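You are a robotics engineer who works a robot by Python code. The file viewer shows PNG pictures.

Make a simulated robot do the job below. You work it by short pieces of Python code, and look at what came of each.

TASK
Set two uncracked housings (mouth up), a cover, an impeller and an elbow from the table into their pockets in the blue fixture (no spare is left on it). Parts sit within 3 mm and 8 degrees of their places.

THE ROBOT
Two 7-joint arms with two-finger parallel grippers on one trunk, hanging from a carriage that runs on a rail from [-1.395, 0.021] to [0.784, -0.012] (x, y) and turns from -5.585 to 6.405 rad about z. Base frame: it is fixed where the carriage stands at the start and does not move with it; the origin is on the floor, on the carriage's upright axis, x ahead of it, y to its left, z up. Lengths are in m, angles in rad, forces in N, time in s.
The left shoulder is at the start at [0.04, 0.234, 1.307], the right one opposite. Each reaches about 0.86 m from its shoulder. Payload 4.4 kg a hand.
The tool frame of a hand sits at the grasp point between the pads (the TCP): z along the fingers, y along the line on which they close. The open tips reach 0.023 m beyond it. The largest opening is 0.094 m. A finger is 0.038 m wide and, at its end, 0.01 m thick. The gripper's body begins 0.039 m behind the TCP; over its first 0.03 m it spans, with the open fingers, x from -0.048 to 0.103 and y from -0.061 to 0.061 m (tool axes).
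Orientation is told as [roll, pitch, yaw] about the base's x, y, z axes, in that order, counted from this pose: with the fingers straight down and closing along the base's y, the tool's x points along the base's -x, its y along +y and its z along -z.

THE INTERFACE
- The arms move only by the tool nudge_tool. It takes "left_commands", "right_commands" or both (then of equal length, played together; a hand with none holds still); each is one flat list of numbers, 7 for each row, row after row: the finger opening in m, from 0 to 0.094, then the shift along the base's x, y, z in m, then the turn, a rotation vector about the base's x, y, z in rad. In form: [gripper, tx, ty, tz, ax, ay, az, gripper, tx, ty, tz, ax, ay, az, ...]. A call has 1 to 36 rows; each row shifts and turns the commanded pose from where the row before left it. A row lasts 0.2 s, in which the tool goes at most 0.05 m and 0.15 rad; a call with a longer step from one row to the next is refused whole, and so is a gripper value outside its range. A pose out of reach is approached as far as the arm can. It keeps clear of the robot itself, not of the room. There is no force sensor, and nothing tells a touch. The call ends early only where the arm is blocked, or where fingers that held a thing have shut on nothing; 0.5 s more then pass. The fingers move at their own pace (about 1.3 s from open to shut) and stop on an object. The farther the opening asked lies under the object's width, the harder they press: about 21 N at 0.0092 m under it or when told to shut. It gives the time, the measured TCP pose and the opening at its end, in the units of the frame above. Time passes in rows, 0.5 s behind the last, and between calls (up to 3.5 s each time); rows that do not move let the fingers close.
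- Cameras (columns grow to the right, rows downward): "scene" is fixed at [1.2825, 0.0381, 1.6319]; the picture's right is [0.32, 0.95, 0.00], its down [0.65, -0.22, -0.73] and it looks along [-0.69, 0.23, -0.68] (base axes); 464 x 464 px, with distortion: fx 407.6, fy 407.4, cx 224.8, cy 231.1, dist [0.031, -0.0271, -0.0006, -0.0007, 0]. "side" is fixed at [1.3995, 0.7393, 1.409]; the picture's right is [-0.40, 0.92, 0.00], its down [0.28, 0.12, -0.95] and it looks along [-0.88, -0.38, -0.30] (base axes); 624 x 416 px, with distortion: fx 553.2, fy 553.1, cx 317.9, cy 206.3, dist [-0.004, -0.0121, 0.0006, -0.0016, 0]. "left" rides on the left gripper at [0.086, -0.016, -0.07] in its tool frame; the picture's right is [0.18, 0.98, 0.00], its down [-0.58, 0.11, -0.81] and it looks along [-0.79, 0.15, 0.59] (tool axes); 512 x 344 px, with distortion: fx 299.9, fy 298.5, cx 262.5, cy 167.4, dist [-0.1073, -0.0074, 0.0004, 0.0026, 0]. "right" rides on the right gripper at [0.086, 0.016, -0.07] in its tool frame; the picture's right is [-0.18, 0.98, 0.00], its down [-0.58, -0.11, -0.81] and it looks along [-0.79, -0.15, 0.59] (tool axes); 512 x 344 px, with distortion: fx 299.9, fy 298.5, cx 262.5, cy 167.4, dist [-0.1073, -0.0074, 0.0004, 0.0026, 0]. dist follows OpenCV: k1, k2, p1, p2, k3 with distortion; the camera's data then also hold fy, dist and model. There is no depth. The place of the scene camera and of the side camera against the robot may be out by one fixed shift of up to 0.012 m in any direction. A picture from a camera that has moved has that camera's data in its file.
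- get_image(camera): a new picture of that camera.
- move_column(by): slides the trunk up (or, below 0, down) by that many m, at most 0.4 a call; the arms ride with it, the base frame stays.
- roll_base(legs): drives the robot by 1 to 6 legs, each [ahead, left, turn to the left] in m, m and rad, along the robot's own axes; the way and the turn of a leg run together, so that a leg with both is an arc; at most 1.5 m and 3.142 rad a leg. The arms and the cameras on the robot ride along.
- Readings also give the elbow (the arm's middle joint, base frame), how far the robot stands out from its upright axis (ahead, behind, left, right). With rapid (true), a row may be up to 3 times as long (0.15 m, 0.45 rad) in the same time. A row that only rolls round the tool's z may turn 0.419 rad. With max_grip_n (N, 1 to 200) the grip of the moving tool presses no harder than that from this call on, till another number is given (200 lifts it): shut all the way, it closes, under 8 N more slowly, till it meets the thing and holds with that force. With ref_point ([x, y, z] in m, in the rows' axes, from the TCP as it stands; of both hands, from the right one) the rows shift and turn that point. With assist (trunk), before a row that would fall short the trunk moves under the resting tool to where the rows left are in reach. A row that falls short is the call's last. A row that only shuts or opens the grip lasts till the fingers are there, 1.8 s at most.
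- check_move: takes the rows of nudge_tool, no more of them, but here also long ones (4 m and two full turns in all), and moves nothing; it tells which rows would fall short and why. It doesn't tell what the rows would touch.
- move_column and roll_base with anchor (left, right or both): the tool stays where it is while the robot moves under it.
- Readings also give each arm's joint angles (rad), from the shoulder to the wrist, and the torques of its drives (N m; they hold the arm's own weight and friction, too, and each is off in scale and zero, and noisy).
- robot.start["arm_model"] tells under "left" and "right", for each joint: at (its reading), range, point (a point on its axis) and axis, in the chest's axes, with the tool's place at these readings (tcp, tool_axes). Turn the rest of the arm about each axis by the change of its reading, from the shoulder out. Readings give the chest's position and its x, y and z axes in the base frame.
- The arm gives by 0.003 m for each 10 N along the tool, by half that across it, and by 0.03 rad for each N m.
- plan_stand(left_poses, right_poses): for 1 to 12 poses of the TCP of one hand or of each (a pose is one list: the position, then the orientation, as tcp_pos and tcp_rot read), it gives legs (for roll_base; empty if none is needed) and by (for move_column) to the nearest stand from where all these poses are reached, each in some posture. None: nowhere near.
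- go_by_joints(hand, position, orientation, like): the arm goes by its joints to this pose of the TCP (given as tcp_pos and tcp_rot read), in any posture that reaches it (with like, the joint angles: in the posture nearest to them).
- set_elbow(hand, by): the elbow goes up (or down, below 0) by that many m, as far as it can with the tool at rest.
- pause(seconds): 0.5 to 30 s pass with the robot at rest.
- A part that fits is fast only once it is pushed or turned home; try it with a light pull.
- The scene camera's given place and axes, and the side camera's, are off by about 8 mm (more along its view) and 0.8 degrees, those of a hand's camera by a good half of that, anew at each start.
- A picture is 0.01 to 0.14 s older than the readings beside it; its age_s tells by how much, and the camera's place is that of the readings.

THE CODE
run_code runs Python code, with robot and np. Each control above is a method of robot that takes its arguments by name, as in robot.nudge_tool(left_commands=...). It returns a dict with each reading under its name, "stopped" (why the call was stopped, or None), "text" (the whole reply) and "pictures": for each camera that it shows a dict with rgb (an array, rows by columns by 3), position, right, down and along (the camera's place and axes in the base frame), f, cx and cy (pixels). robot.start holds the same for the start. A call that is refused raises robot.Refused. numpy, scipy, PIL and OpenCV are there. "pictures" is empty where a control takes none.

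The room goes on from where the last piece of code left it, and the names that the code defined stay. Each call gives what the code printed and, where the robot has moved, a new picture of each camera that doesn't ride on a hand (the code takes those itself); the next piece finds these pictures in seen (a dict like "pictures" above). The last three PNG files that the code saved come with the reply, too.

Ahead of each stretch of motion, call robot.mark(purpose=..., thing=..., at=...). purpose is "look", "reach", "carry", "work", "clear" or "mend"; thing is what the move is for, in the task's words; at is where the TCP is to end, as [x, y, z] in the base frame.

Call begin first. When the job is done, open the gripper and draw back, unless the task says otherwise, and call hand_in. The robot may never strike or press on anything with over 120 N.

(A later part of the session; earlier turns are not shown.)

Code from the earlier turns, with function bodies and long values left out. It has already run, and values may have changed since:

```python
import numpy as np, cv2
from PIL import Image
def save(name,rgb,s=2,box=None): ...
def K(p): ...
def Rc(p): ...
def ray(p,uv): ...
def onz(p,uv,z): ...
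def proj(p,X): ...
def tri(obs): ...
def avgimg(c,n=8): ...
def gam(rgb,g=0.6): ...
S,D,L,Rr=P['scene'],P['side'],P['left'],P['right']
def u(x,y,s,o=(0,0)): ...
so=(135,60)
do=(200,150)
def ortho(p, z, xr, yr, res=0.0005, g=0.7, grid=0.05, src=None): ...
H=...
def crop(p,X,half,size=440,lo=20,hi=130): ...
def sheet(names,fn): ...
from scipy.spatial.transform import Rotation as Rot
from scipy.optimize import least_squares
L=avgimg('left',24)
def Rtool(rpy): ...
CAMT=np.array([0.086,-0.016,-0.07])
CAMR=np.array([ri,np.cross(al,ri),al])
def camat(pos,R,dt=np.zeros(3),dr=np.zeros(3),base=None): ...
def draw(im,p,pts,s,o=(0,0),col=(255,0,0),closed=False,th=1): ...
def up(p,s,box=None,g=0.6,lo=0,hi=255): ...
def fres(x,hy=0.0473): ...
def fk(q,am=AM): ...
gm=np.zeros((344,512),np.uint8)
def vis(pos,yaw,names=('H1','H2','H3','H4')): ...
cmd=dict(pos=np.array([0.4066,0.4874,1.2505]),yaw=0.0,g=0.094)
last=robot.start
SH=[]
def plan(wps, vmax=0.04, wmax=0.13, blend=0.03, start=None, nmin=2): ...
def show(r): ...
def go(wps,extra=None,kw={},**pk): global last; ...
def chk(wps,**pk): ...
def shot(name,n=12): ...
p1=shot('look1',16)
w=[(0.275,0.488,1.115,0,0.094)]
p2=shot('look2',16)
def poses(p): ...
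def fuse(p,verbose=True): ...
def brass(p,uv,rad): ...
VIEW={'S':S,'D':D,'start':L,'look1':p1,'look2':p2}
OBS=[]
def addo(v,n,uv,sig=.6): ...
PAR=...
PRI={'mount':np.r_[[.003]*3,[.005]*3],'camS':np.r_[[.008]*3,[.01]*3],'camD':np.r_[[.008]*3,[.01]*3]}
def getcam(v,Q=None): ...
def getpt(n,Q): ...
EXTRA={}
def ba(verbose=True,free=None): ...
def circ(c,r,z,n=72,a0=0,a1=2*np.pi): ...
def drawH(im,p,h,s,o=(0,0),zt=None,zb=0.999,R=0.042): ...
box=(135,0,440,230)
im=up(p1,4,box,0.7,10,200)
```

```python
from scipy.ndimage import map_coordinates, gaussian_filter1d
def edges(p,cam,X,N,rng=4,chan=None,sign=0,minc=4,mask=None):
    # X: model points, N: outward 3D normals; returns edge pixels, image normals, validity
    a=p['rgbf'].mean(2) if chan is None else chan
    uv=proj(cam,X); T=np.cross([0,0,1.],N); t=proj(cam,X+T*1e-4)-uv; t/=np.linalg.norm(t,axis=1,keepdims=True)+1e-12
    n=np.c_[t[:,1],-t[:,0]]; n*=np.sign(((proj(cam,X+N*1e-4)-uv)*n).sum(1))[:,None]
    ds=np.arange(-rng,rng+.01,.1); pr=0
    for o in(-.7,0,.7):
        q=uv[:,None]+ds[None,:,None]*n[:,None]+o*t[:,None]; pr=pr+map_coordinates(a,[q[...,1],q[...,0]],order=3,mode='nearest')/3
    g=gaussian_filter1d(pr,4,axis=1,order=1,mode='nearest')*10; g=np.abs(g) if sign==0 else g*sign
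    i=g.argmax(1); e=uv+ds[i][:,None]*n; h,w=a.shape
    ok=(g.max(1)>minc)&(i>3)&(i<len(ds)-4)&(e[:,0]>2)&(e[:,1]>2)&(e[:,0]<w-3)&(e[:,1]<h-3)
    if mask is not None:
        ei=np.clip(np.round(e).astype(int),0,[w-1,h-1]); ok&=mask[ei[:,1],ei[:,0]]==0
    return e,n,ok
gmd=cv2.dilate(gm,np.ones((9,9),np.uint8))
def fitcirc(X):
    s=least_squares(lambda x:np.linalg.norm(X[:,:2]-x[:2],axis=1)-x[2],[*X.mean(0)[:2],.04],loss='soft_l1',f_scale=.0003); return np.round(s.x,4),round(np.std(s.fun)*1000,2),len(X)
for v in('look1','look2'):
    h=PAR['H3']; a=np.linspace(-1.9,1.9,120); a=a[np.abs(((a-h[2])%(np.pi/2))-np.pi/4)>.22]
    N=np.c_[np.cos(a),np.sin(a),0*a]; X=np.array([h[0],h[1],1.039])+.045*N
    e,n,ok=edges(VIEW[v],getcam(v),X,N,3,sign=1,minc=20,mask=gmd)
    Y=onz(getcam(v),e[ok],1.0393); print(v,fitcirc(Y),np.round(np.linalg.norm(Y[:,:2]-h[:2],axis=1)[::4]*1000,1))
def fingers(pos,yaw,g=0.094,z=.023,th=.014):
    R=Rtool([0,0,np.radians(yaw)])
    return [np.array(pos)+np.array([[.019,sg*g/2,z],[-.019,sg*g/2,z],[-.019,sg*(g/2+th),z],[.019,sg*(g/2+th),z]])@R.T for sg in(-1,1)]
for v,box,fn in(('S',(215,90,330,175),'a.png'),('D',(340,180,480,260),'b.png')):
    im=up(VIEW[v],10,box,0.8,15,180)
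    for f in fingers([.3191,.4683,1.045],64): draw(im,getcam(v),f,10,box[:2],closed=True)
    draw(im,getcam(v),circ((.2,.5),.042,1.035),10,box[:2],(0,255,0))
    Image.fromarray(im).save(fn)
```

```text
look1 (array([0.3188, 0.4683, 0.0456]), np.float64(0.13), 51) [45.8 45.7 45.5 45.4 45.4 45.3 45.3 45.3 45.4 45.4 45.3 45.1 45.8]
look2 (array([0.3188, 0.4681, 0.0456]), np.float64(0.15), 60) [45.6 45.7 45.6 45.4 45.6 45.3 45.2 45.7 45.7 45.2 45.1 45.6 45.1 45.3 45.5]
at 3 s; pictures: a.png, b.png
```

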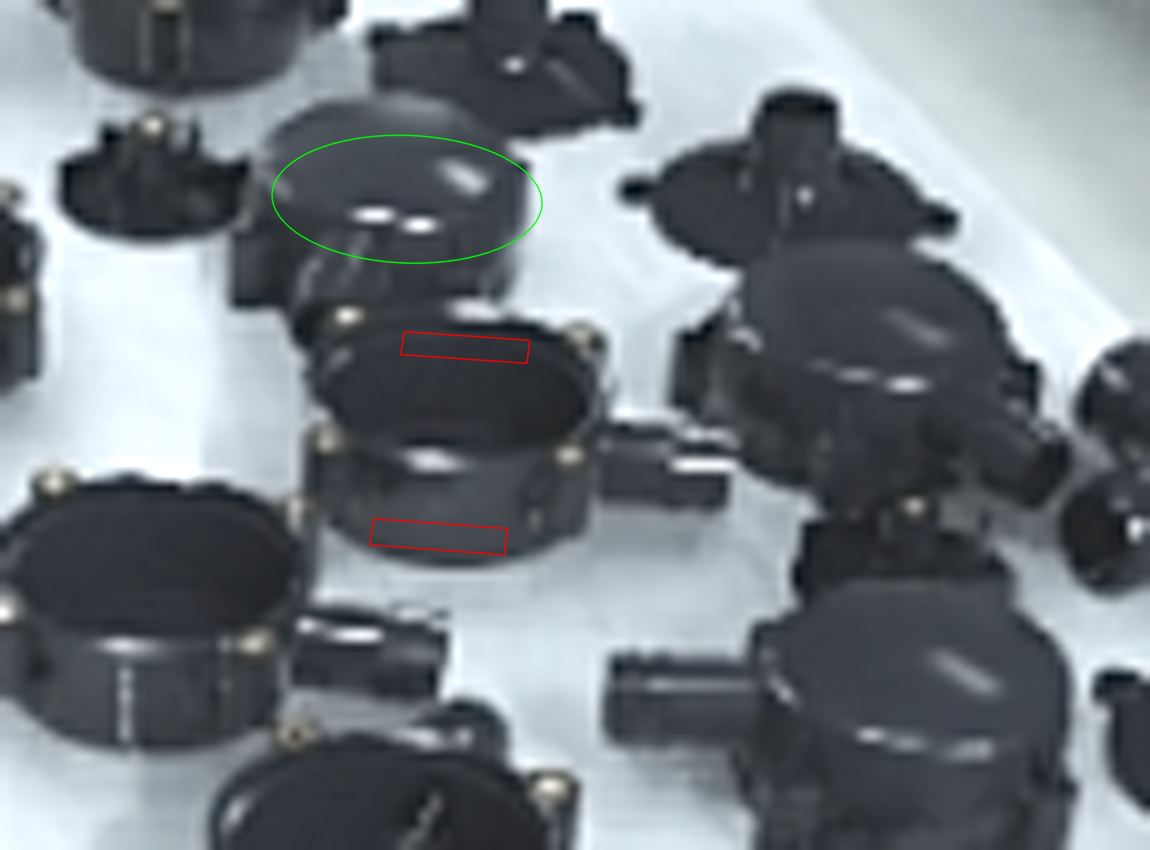

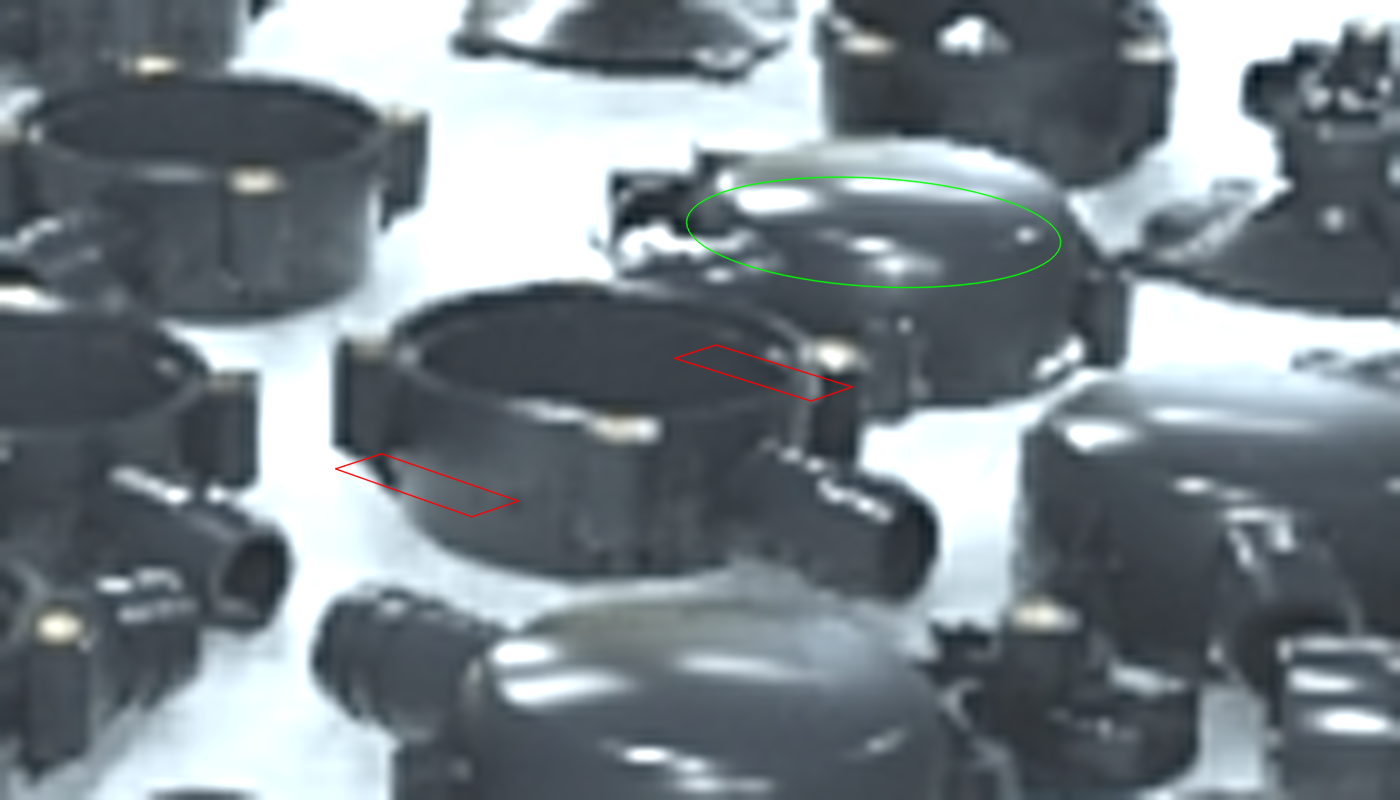

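```python
robot.mark(purpose='reach',thing='first uncracked housing',at=[0.319,0.468,1.045])
w=[(0.3193,0.4676,1.098,64.1,0.094),(0.3193,0.4676,1.072,64.1,0.094)]
go(w,blend=0.02,wmax=0.145)
p3=shot('hov3',16); fuse(p3); VIEW['hov3']=p3
box=(60,0,450,230)
im=up(p3,4,box,0.7,10,200); drawH(im,getcam('hov3'),PAR['H3'],4,box[:2],R=.0454); Image.fromarray(im).save('a.png')
```

```text
{'stopped': None, 'clock': 6.0, 'left_tcp_pos': [0.318, 0.4663, 1.072], 'left_tcp_rot': [0.001, 0.004, 1.117], 'left_opening': 0.0938, 'left_joint angles': [0.616, 1.696, -0.923, 2.218, 1.471, -1.269, 1.691], 'left_joint torques': [6.65, 14.18, 6.98, 1.18, -0.06, -0.08, 0.0], 'left_elbow': [0.0442, 0.6138, 1.335], 'robot x, y, heading': [-0.0, 0.0023, 0.001], 'chest position': [-0.0017, -0.0001, 1.3069]}
rows 11 err mm [-1.3 -1.3  0. ] yaw 63.999385716112954
hov3 [[-1.3, -1.3, 0.0], [0.5, -0.6, 0.6], [-1.8, -1.2, 1.6]] [[-3.2, 2.6, -1.8], [-0.3, 4.2, -1.7], [-1.6, 2.6, -1.6]]
at 6 s; pictures: scene, side, a.png
```

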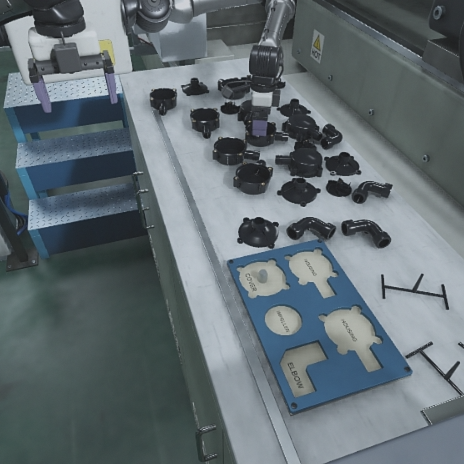

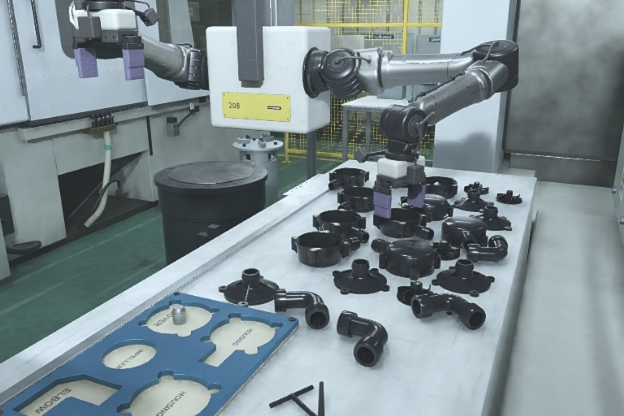

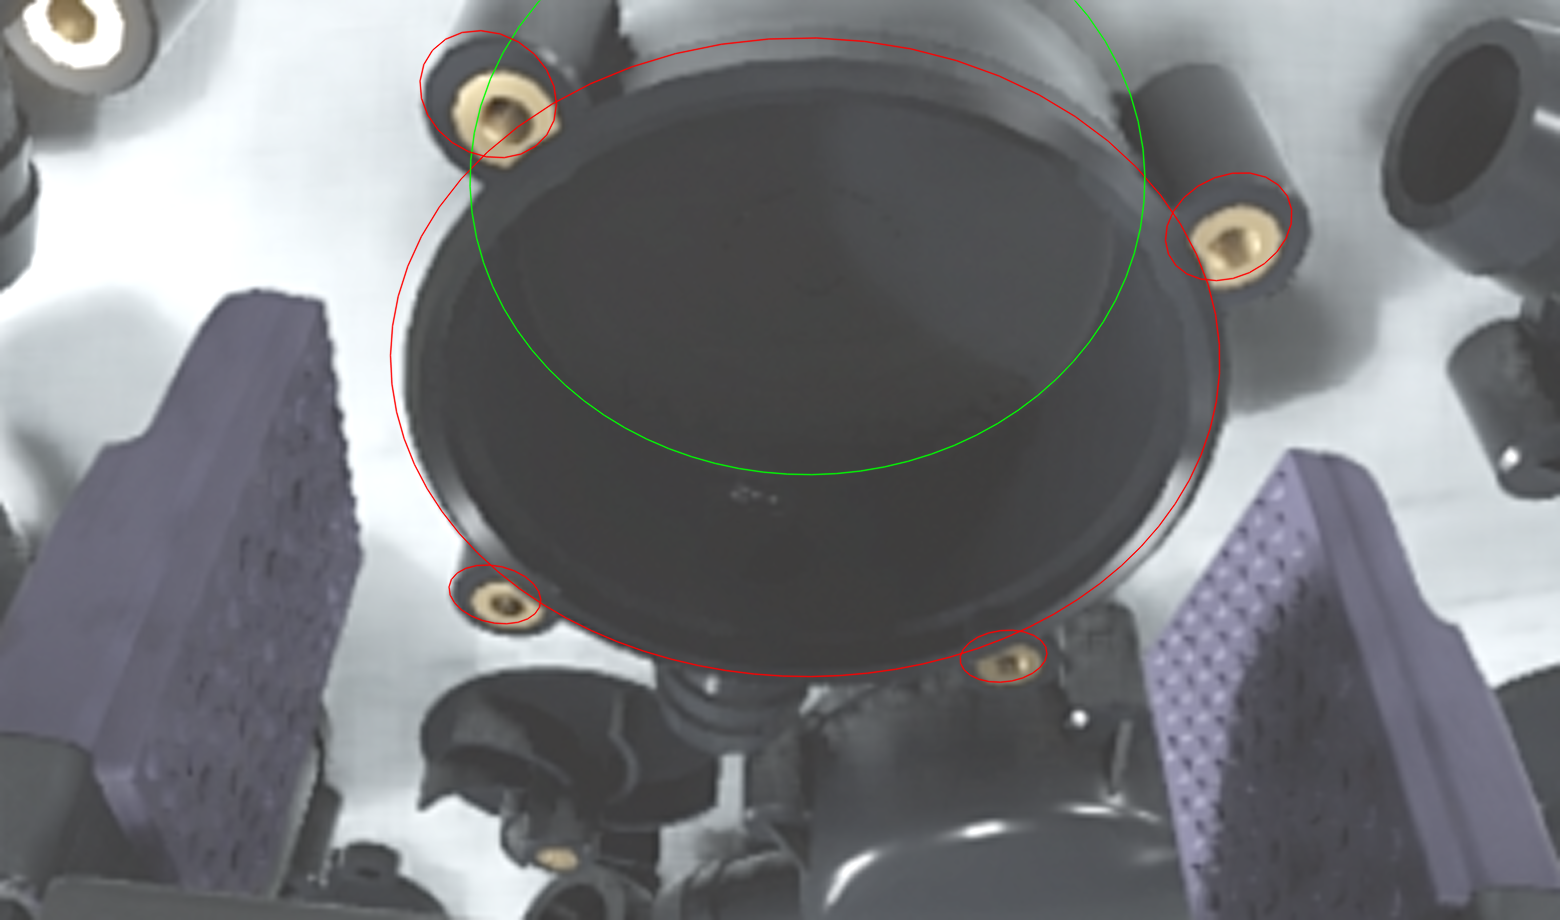

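```python
for n,k,xy in [('H3',2,(505,118)),('H3',1,(1236,245)),('H3',3,(505,604)),('H3',0,(1008,663)),('H2',0,(72,21))]: addo('hov3',(n,k),u(*xy,4,(60,0)),.5)
addo('hov3','I2',u(557,857,4,(60,0)),.7)
ba()
def tcp_of(v):
    p=VIEW[v];x=PAR['v_'+v]; return p['T'][0]+x[:3],Rot.from_rotvec(x[3:]).as_matrix()@p['T'][1]
for v in VIEW:
    if 'v_'+v in PAR: print(v,np.round(PAR['v_'+v]*1000,1))
print(np.round(fres(np.r_[PAR['mount'],PAR['fing']]),1))
t,R=tcp_of('hov3'); print('H3 in tool',np.round((np.r_[PAR['H3'][:2],PAR['hz'][1]]-t)@R*1000,1), t)
im=up(p3,4,box,0.7,10,200); c=getcam('hov3'); drawH(im,c,PAR['H3'],4,box[:2],R=.045)
for sg in(-1,1): draw(im,c,t+np.array([[.017,sg*.047,-.028],[.017,sg*.047,0],[.017,sg*.047,.023],[-.017,sg*.047,.023],[-.017,sg*.047,0],[-.017,sg*.047,-.028]])@R.T,4,box[:2],(255,255,0))
Image.fromarray(im).save('a.png')
S2=avgimg('scene',2);D2=avgimg('side',2)
ims=[]
for v,p in(('S',S2),('D',D2)):
    c=getcam(v); m=proj(c,t)[0].astype(int); bx=(m[0]-38,m[1]-35,m[0]+38,m[1]+45)
    im=up(p,9,bx,0.8,10,230)
    for sg in(-1,1):
        draw(im,c,t+np.array([[.019,sg*.047,-.028],[.019,sg*.047,.023],[-.019,sg*.047,.023],[-.019,sg*.047,-.028]])@R.T,9,bx[:2],(255,255,0))
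        draw(im,c,t+np.array([[.019,sg*.057,0],[.019,sg*.057,.023],[-.019,sg*.057,.023],[-.019,sg*.057,0]])@R.T,9,bx[:2],(255,0,0))
    ims.append(im)
Image.fromarray(np.hstack(ims)).save('b.png')
```

```text
rms 0.5029980847894447
mount [ 0.0042 -0.      0.0026  0.0038 -0.0016 -0.009 ] [0.6 0.5 0.7 1.9 2.2 3.3]
camS [ 0.0107 -0.0023  0.0049  0.0015 -0.0064  0.0036] [4.6 4.8 5.4 5.1 4.3 4. ]
camD [ 0.0038  0.0011  0.005   0.0013 -0.0066 -0.0062] [4.3 4.7 4.7 5.  4.1 3.9]
hz [0.049  1.0399] [0.2 0.9]
fing [ 0.0174 -0.0288] [0.6 0.8]
H1 [0.5183 0.3693 2.4824] [1.  0.8 5.9]
H2 [0.379  0.3546 1.0488] [0.7 0.6 4.8]
H3 [0.3179 0.4688 1.1196] [0.5 0.5 3.8]
scA [0.7616 0.2263 1.0158] [2.8 2.1 2.3]
scB [0.7652 0.429  1.0166] [2.1 1.6 1.5]
C1 [0.6857 0.3175 1.0381] [2.7 1.7 2. ]
C2 [0.5797 0.4698 1.0378] [1.5 1.1 1.2]
C3 [0.5122 0.6325 1.0381] [1.4 1.2 1.5]
I1 [0.6005 0.5728 1.0268] [1.8 1.3 1.4]
I2 [0.401  0.5771 1.0262] [1.  1.  1.1]
start [-0.2 -0.3 -0.3 -0.4  0.6 -0.3]
look1 [-0.1  0.7 -0.1  0.3 -0.4  0.7]
look2 [ 0.3  0.2  0.2 -0.3 -0.1  0.1]
hov3 [ 0.  -0.6  0.1  0.3  0.1 -0.1]
[ 0.7 -0.8 -0.9  2.8  1.1  0.5 -1.9 -1.2 -0.4  0.1 -1.5  0.3  0.8 -0.3 -1.8]
H3 in tool [-1.9  1.9 32.5] [0.31889486 0.46628694 1.07243791]
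at 6 s; pictures: a.png, b.png
```

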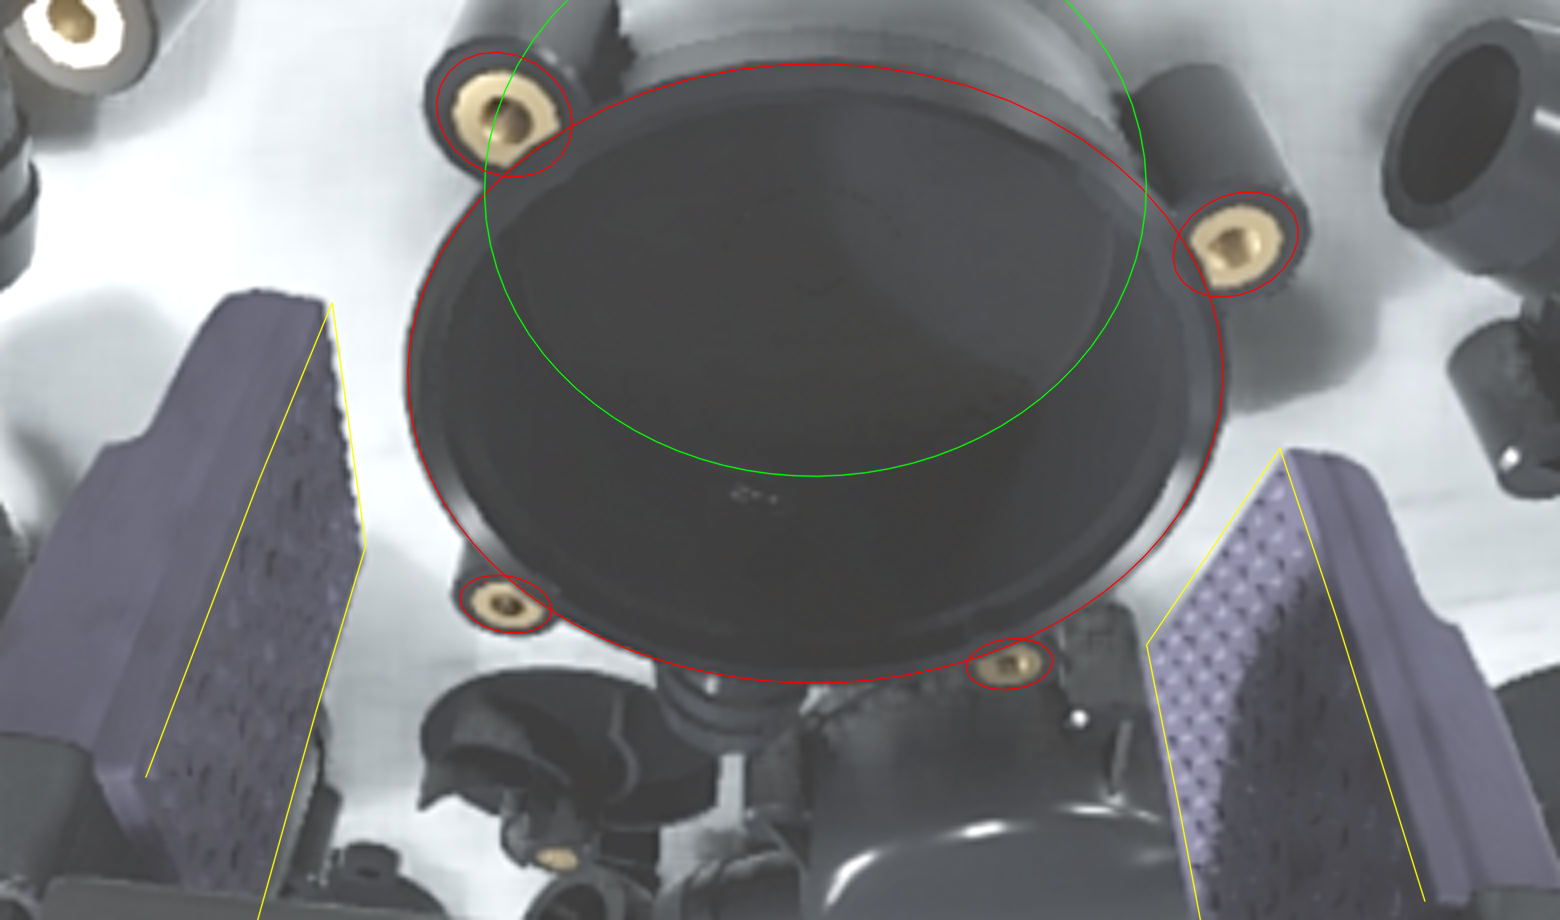

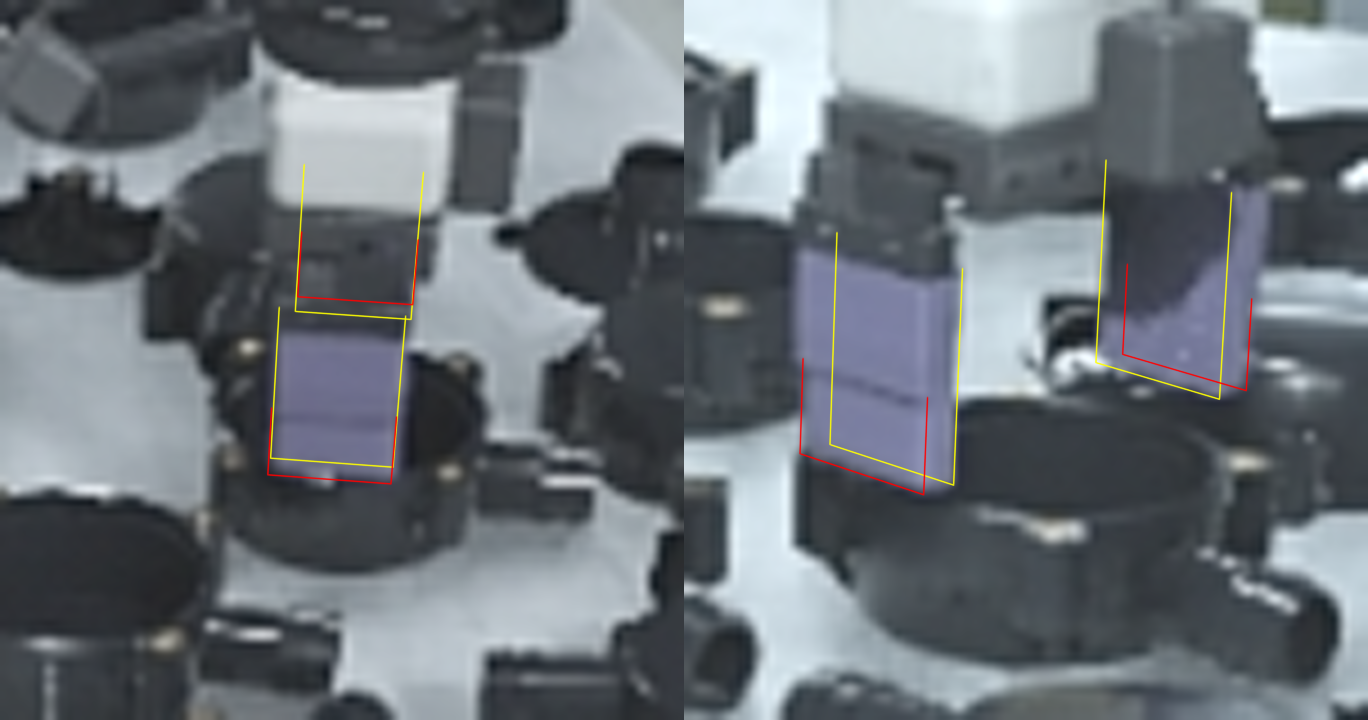

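```python
tg=cmd['pos'][:2]+(PAR['H3'][:2]-t[:2])*0.9; print(tg)
robot.mark(purpose='reach',thing='first uncracked housing',at=[float(tg[0]),float(tg[1]),1.043])
go([(*tg,1.067,64.1,0.094),(*tg,1.043,64.1,0.094)],vmax=0.008,blend=0.002)
p4=shot('g3',8); fuse(p4); VIEW['g3']=p4
im=up(p4,3,(0,0,512,280),0.7,10,200); drawH(im,getcam('g3'),PAR['H3'],3,R=.045); Image.fromarray(im).save('a.png')
```

```text
[0.3184356  0.46984963]
{'stopped': None, 'clock': 7.4, 'left_tcp_pos': [0.3185, 0.4694, 1.0431], 'left_tcp_rot': [0.004, 0.003, 1.115], 'left_opening': 0.0938, 'left_joint angles': [0.576, 1.67, -0.965, 2.19, 1.412, -1.21, 1.693], 'left_joint torques': [6.52, 14.26, 6.75, 1.12, -0.1, 0.01, -0.05], 'left_elbow': [0.0477, 0.6112, 1.3249], 'robot x, y, heading': [-0.0, 0.0023, 0.001], 'chest position': [-0.0017, -0.0002, 1.3069]}
rows 6 err mm [ 0.1 -0.4  0.1] yaw 63.88479415708679
g3 [[0.1, -0.4, 0.1], [0.6, -0.1, 0.1], [-1.6, -0.4, 1.2]] [[-0.9, 4.9, -3.8], [-0.8, 3.7, -1.7], [-1.5, 2.6, -3.2]]
at 7 s; pictures: scene, side, a.png
```

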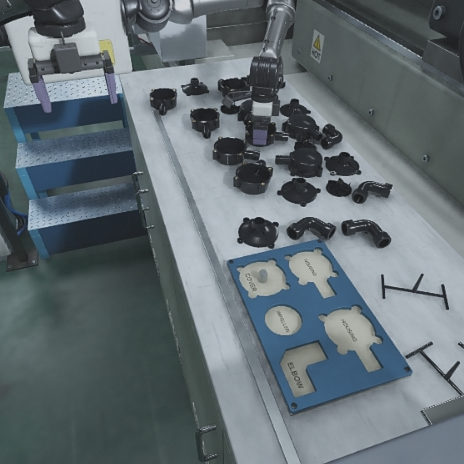

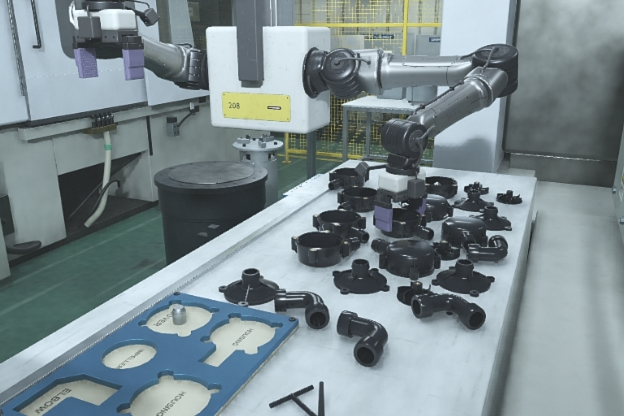

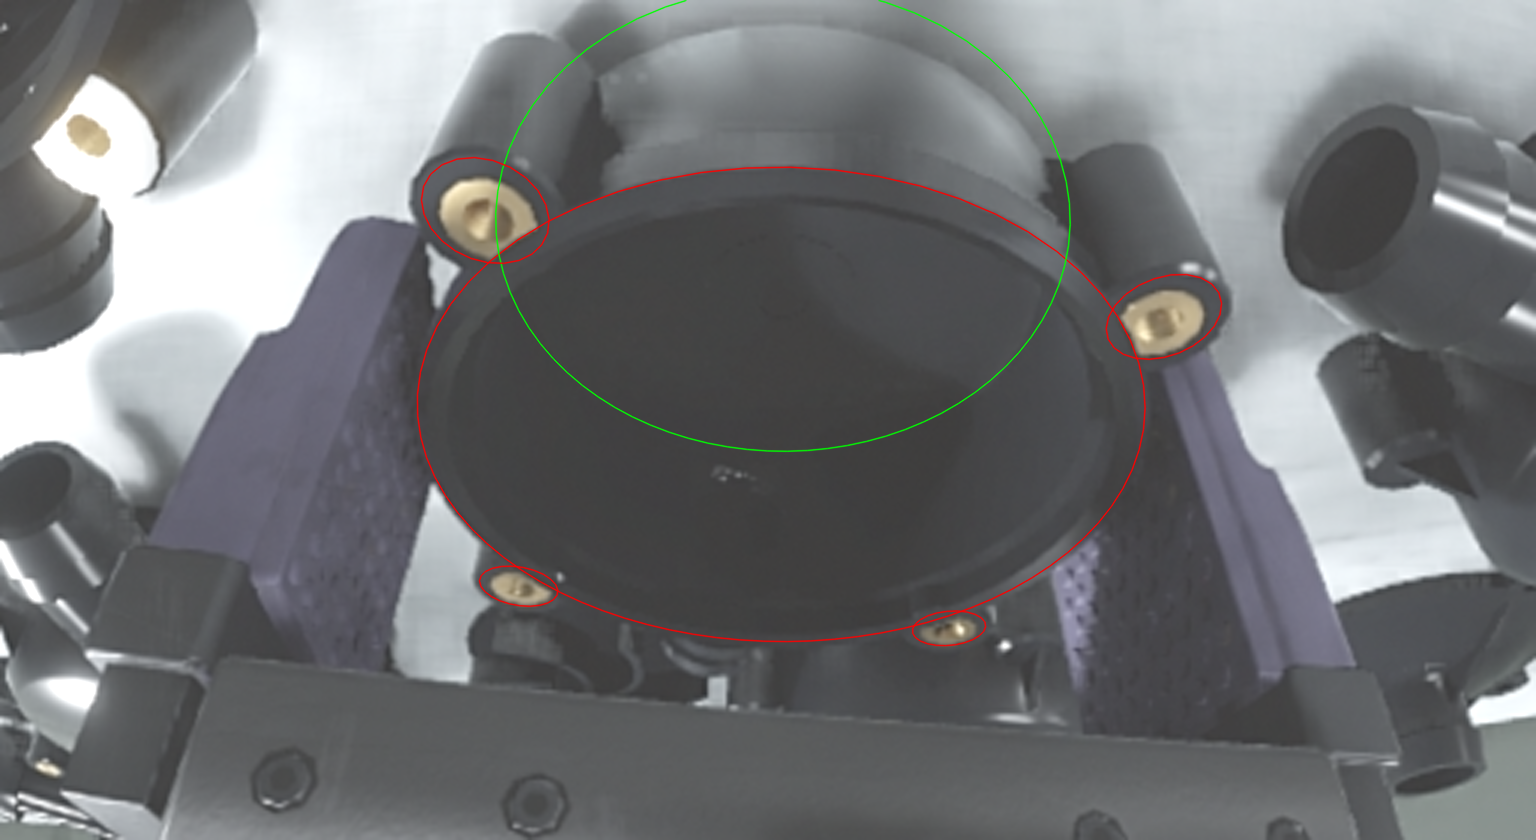

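```python
for n,k,xy in [('H3',2,(488,219)),('H3',1,(1161,321)),('H3',3,(519,587)),('H3',0,(947,629)),('H2',0,(89,135))]: addo('g3',(n,k),u(*xy,3),.6)
def grip(g,n=1,**kw):
    global last
    r=robot.nudge_tool(left_commands=[g,0,0,0,0,0,0]*n,**kw); last=r; cmd['g']=g; show(r); return r
grip(0.076)
p5=shot('held3',8)
Image.fromarray(up(p5,3,(0,0,512,280),0.7,10,200)).save('a.png')
ba(False); print(PAR['mount'],PAR['hz'])
Image.fromarray(ortho(getcam('S'),1.016,(0.74,1.09),(0.2,0.45),0.00025,1,0.02)).save('b.png')
Image.fromarray(ortho(getcam('D'),1.016,(0.74,1.09),(0.2,0.45),0.00025,1,0.02)).save('c.png')
```

```text
{'stopped': None, 'clock': 8.4, 'left_tcp_pos': [0.3181, 0.4699, 1.0429], 'left_tcp_rot': [0.004, 0.003, 1.115], 'left_opening': 0.0884, 'left_joint angles': [0.574, 1.67, -0.965, 2.19, 1.41, -1.208, 1.693], 'left_joint torques': [7.26, 14.93, 7.05, 1.43, 0.01, -0.09, -0.03], 'left_elbow': [0.0477, 0.6112, 1.3249], 'robot x, y, heading': [-0.0, 0.0023, 0.001], 'chest position': [-0.0017, -0.0001, 1.3069]}
[ 0.00431349 -0.00002717  0.00256302  0.00327912 -0.00174416 -0.00915191] [0.04895993 1.03990791]
at 8 s; pictures: scene, side, a.png, b.png, c.png
```

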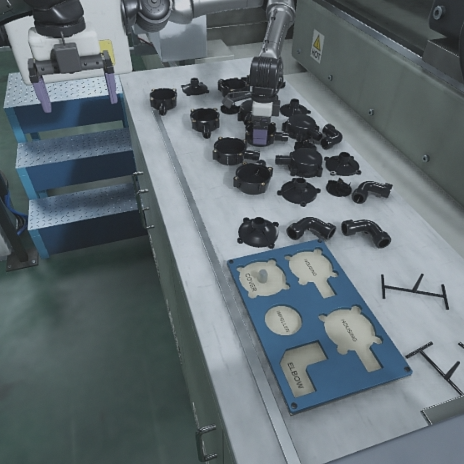

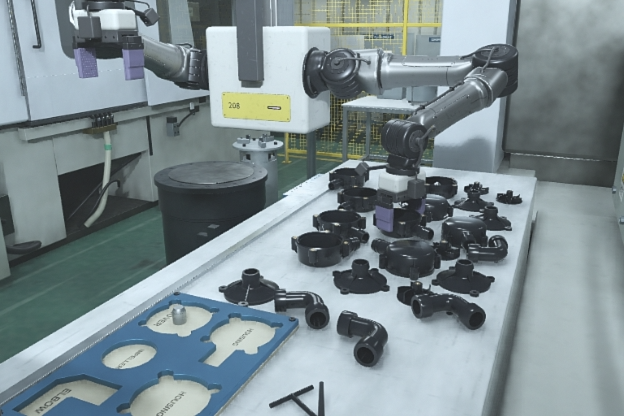

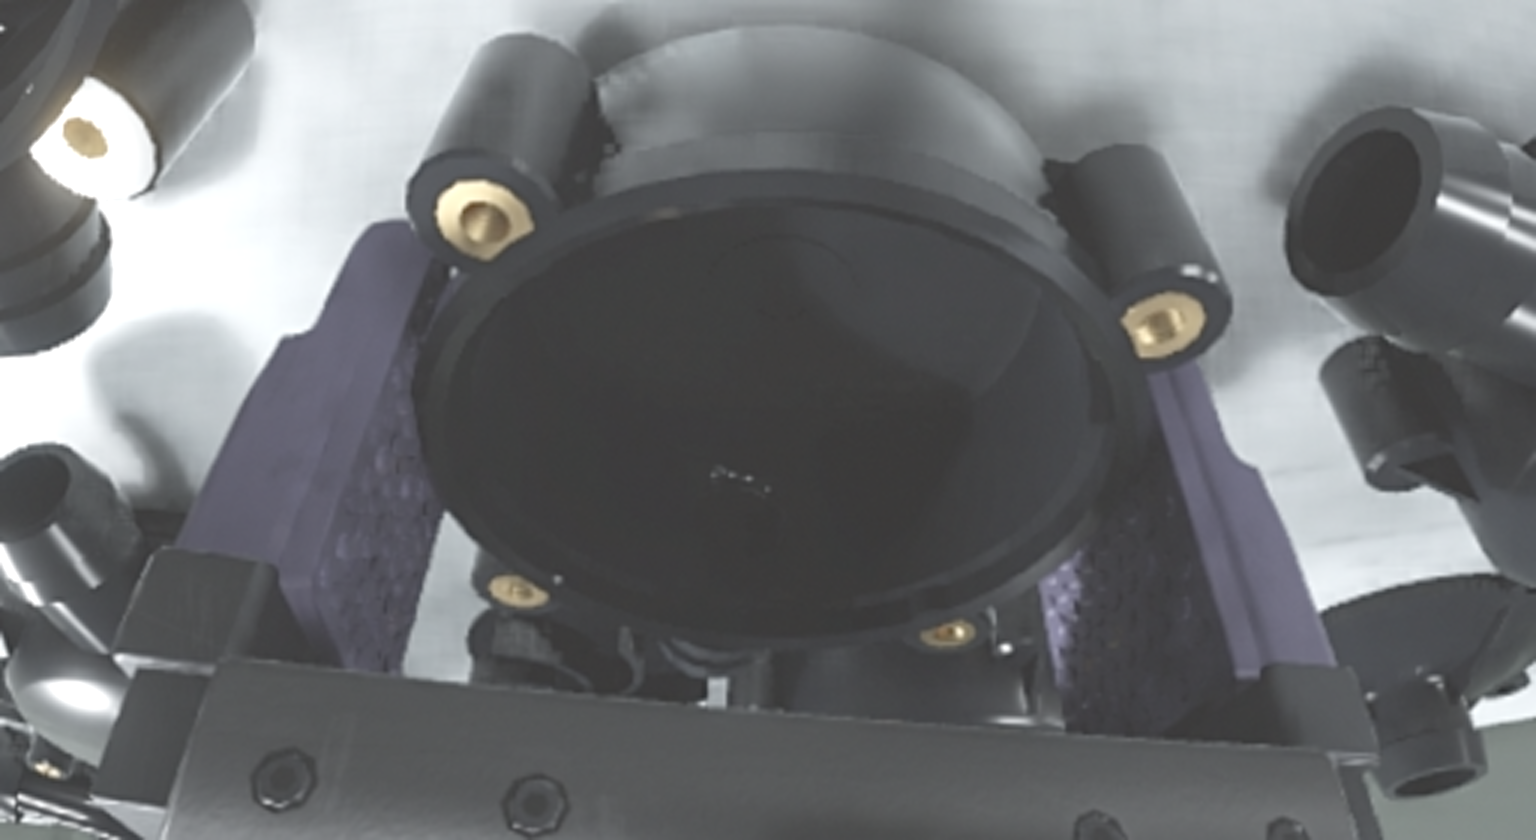

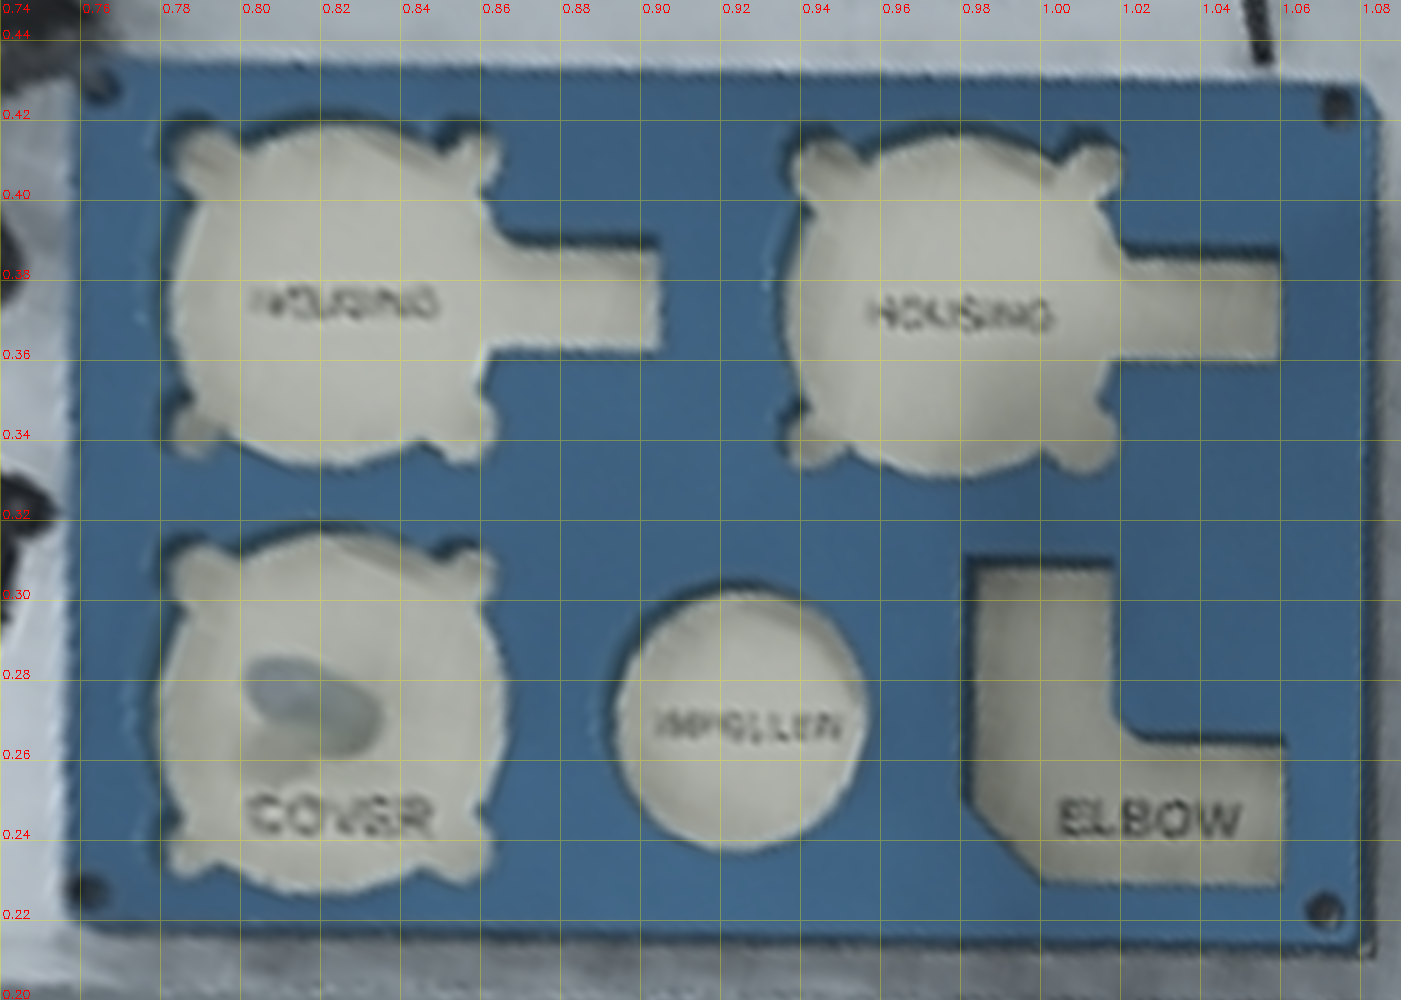

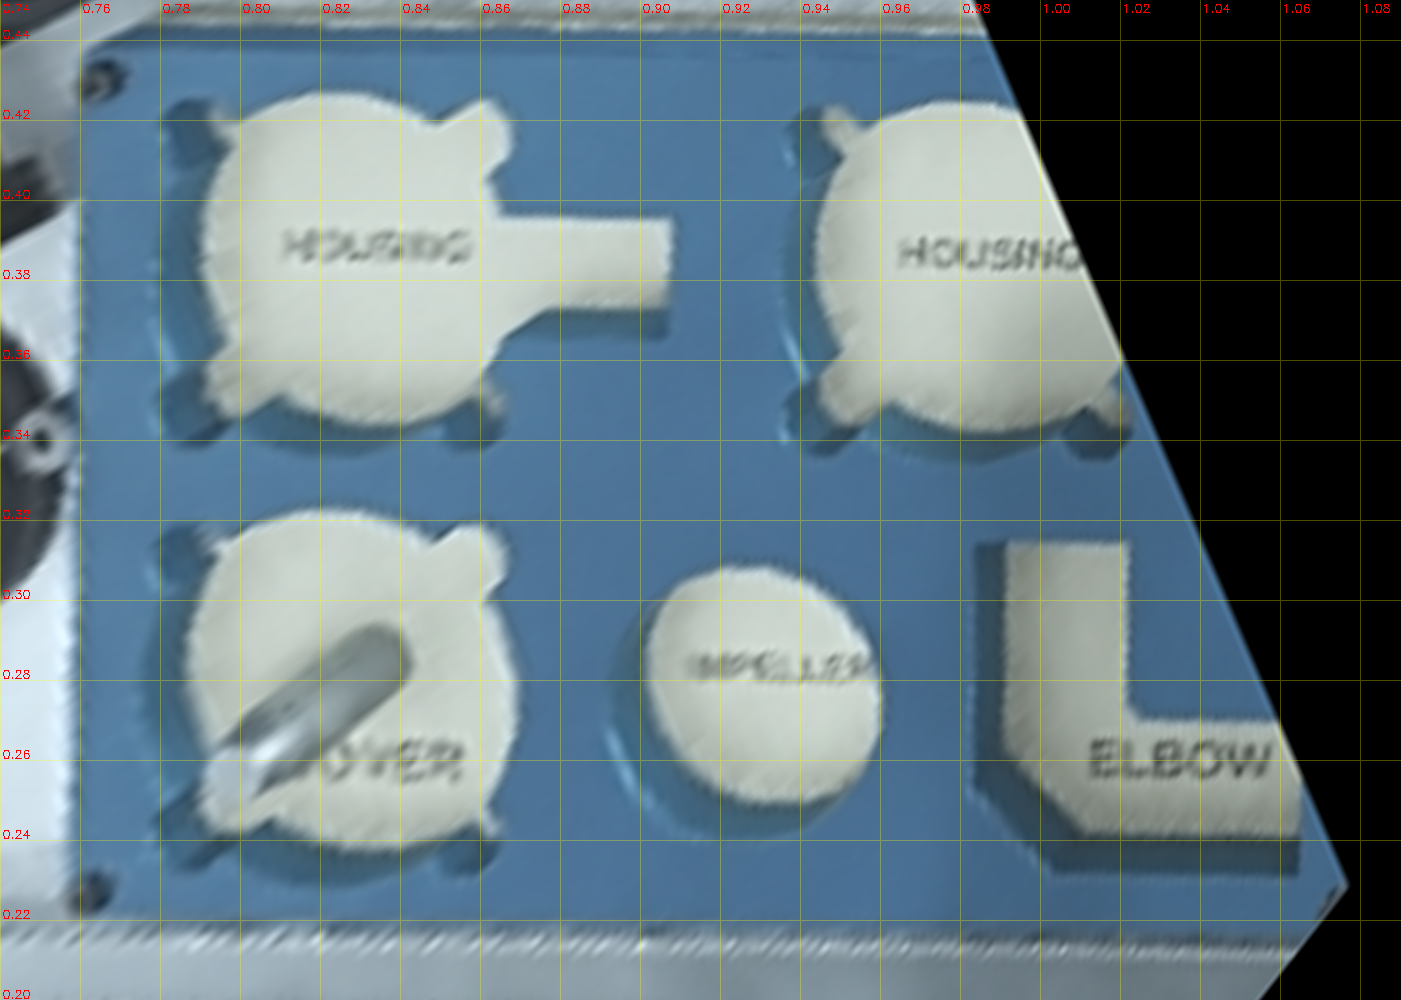

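```python
PAR['fx']=np.array([0.8205,0.380,-0.016,1.013,0.007])  # origin = pocket A centre; yaw; top z; depth
# Bx, Rh, dl, rl, hw, sl, Cx, Cy, Rc, dlc, rlc, Ix, Iy, Ri, Ex, Ey, ew, el, ch
PAR['fg']=np.array([0.156,0.0445,0.049,0.0088,0.0145,0.083, 0.001,-0.105,0.047,0.049,0.0085, 0.103,-0.105,0.034, 0.181,-0.127,0.0185,0.062,0.021])
PRI_FG=PAR['fg'].copy()
def outline(g,pre=None):
    Bx,Rh,dl,rl,hw,sl,Cx,Cy,Rcv,dlc,rlc,Ix,Iy,Ri,Ex,Ey,ew,el,ch=g
    X=[];N=[];ID=[]
    def ci(c,r,n,i):
        a=np.linspace(0,2*np.pi,n,endpoint=False); nn=np.c_[np.cos(a),np.sin(a)]; X.append(np.array(c)+r*nn);N.append(nn);ID.append(np.full(n,i))
    def li(a,b,n,i):
        a=np.array(a);b=np.array(b);t=np.linspace(.15,.85,n)[:,None]; d=(b-a)/np.linalg.norm(b-a); X.append(a+t*(b-a));N.append(np.tile([d[1],-d[0]],(n,1)));ID.append(np.full(n,i))
    q=np.sqrt(.5)
    for i,cx in enumerate((0,Bx)):
        ci((cx,0),Rh,72,i)
        for sx in(-1,1):
            for sy in(-1,1): ci((cx+sx*q*dl,sy*q*dl),rl,12,i)
        li((cx+.044,-hw),(cx+sl,-hw),7,i);li((cx+sl,-hw),(cx+sl,hw),6,i);li((cx+sl,hw),(cx+.044,hw),7,i)
    ci((Cx,Cy),Rcv,72,2)
    for sx in(-1,1):
        for sy in(-1,1): ci((Cx+sx*q*dlc,Cy+sy*q*dlc),rlc,12,2)
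    ci((Ix,Iy),Ri,48,3)
    E=np.array([Ex,Ey])+np.array([(-ew+ch,-ew),(el,-ew),(el,ew),(ew,ew),(ew,el),(-ew,el),(-ew,-ew+ch)])
    for i in range(7): li(E[i],E[(i+1)%7],8,4)
    return np.vstack(X),np.vstack(N),np.concatenate(ID)
def inside(g,Y):
    Bx,Rh,dl,rl,hw,sl,Cx,Cy,Rcv,dlc,rlc,Ix,Iy,Ri,Ex,Ey,ew,el,ch=g; x,y=Y[:,0],Y[:,1]; q=np.sqrt(.5); d=[]
    for cx in(0,Bx): d+=[Rh-np.hypot(x-cx,y),rl-np.hypot(abs(x-cx)-q*dl,abs(y)-q*dl),np.min([hw-abs(y),x-cx,sl-x+cx],0)]
    d+=[Rcv-np.hypot(x-Cx,y-Cy),rlc-np.hypot(abs(x-Cx)-q*dlc,abs(y-Cy)-q*dlc),Ri-np.hypot(x-Ix,y-Iy)]
    a,b=x-Ex,y-Ey; d.append(np.min([a+ew,b+ew,el-a,el-b,np.maximum(ew-a,ew-b),(a+b+2*ew-ch)*q],0))
    return np.max(d,0)
def R2(a): return np.array([[np.cos(a),-np.sin(a)],[np.sin(a),np.cos(a)]])
def f2w(Y,Q=None): f=(Q or PAR)['fx']; return np.array(Y)@R2(f[2]).T+f[:2]
def w2f(Y): f=PAR['fx']; return (Y[:,:2]-f[:2])@R2(f[2])
FE={};FM={}
def fedges(v,rng=3,minc=8):
    g=PAR['fg'];f=PAR['fx'];X,N,ID=outline(g);c=getcam(v)
    T=N@R2(np.pi/2).T
    keep=(inside(g,X+.0003*N+.002*T)<0)&(inside(g,X+.0003*N-.002*T)<0)
    W=f2w(X);Nw=N@R2(f[2]).T; d=c['position'][:2]-W; hgt=c['position'][2]-f[3]
    near=(d*Nw).sum(1)>0; sh=d/hgt*f[4]
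    other=np.where(near[:,None],W-sh,W+sh)-.002*Nw
    keep&=inside(g,w2f(other))>0.0012
    mask,ids=FM.get(v,(None,range(5))); keep&=np.isin(ID,list(ids))
    lev=(~near).astype(float)
    e,n,ok=edges(VIEW[v],c,np.c_[W,f[3]-lev*f[4]],np.c_[Nw,0*lev],rng,chan=VIEW[v]['rgbf']@np.array([.6,.4,0]),sign=-1,minc=minc,mask=mask)
    i=np.where(ok&keep)[0]; FE[v]=(i,lev[i],e[i],n[i]); PAR.setdefault('b_'+v,np.zeros(1)); PRI['b_'+v]=np.array([.3]); return len(i)
def fx_res(Q,C):
    X,_,_=outline(Q['fg']);W=f2w(X,Q);f=Q['fx'];r=[(Q['fg']-PRI_FG)/.005]
    for v,(i,lev,e,n) in FE.items(): r.append((((proj(C[v],np.c_[W[i],f[3]-lev*f[4]])-e)*n).sum(1)+Q['b_'+v])/.8)
    return np.concatenate(r)
EXTRA['fx']=fx_res
FM['start']=(gmd,(0,1))
def drawF(im,v,s,o=(0,0),pts=True,cam=None):
    g=PAR['fg'];f=PAR['fx'];X,N,ID=outline(g);k=inside(g,X+.0003*N)<0;c=cam or getcam(v)
    for z,col in((f[3],(255,0,0)),(f[3]-f[4],(255,160,0))):
        for q in (proj(c,np.c_[f2w(X[k]),np.full(k.sum(),z)])-o+.5)*s-.5: cv2.circle(im,(int(round(q[0])),int(round(q[1]))),1,col,-1)
    if pts and v in FE:
        for q in (FE[v][2]-o+.5)*s-.5: cv2.circle(im,(int(round(q[0])),int(round(q[1]))),3,(0,255,0),1)
for it in range(2):
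    print([fedges(v,2.5) for v in('S','D','start')]); ba(it==1)
for v,bx,sc,fn in(('S',(220,235,420,420),6,'a.png'),('D',(0,285,310,416),5,'b.png'),('start',(120,155,210,235),10,'c.png')):
    im=up(VIEW[v],sc,bx,1); drawF(im,v,sc,bx[:2]); Image.fromarray(im).save(fn)
```

```text
[351, 285, 101]
[355, 290, 99]
rms 0.3049673165550705
mount [ 0.0043 -0.0001  0.0026  0.0031 -0.0022 -0.0094] [0.5 0.4 0.7 1.7 1.6 3. ]
camS [ 0.0137 -0.0004  0.0099 -0.0005 -0.0086  0.0057] [3.8 3.8 3.6 3.4 2.7 3.2]
camD [ 0.0025 -0.0023  0.0042  0.0033 -0.0061 -0.0086] [3.6 3.7 2.4 2.2 1.9 3.3]
hz [0.049  1.0399] [0.2 0.8]
fing [ 0.0175 -0.0288] [0.5 0.8]
H1 [0.5184 0.3696 2.4827] [0.9 0.8 5.9]
H2 [0.3789 0.3547 1.0497] [0.6 0.5 4.6]
H3 [0.3179 0.469  1.1198] [0.4 0.4 3.4]
scA [0.7617 0.2271 1.0157] [2.4 1.9 1.8]
scB [0.7658 0.4295 1.0171] [1.9 1.6 1.3]
C1 [0.6863 0.3182 1.0384] [2.5 1.7 1.7]
C2 [0.5799 0.4701 1.0379] [1.3 1.  1.1]
C3 [0.5123 0.6326 1.0384] [1.3 1.2 1.3]
I1 [0.6004 0.5729 1.0271] [1.6 1.2 1.2]
I2 [0.401  0.5773 1.0262] [0.9 0.9 1. ]
fx [ 0.8214  0.3803 -0.0148  1.0146  0.0069] [1.7 1.6 3.3 1.  0.5]
fg [ 0.1564  0.0448  0.0482  0.0091  0.0144  0.0836  0.0001 -0.1059  0.0468  0.0485  0.009   0.104  -0.1059  0.0337  0.1802 -0.1276  0.0188  0.0627  0.0212] [0.6 0.3 0.4 0.3 0.3 0.6 0.4 0.5 0.4 1.  0.7 0.5 0.5 0.3 0.7 0.6 0.3 0.5 0.7]
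b_S [0.0211] [147.3]
b_D [-0.1108] [207.3]
b_start [-0.0689] [140.9]
at 8 s; pictures: a.png, b.png, c.png
```

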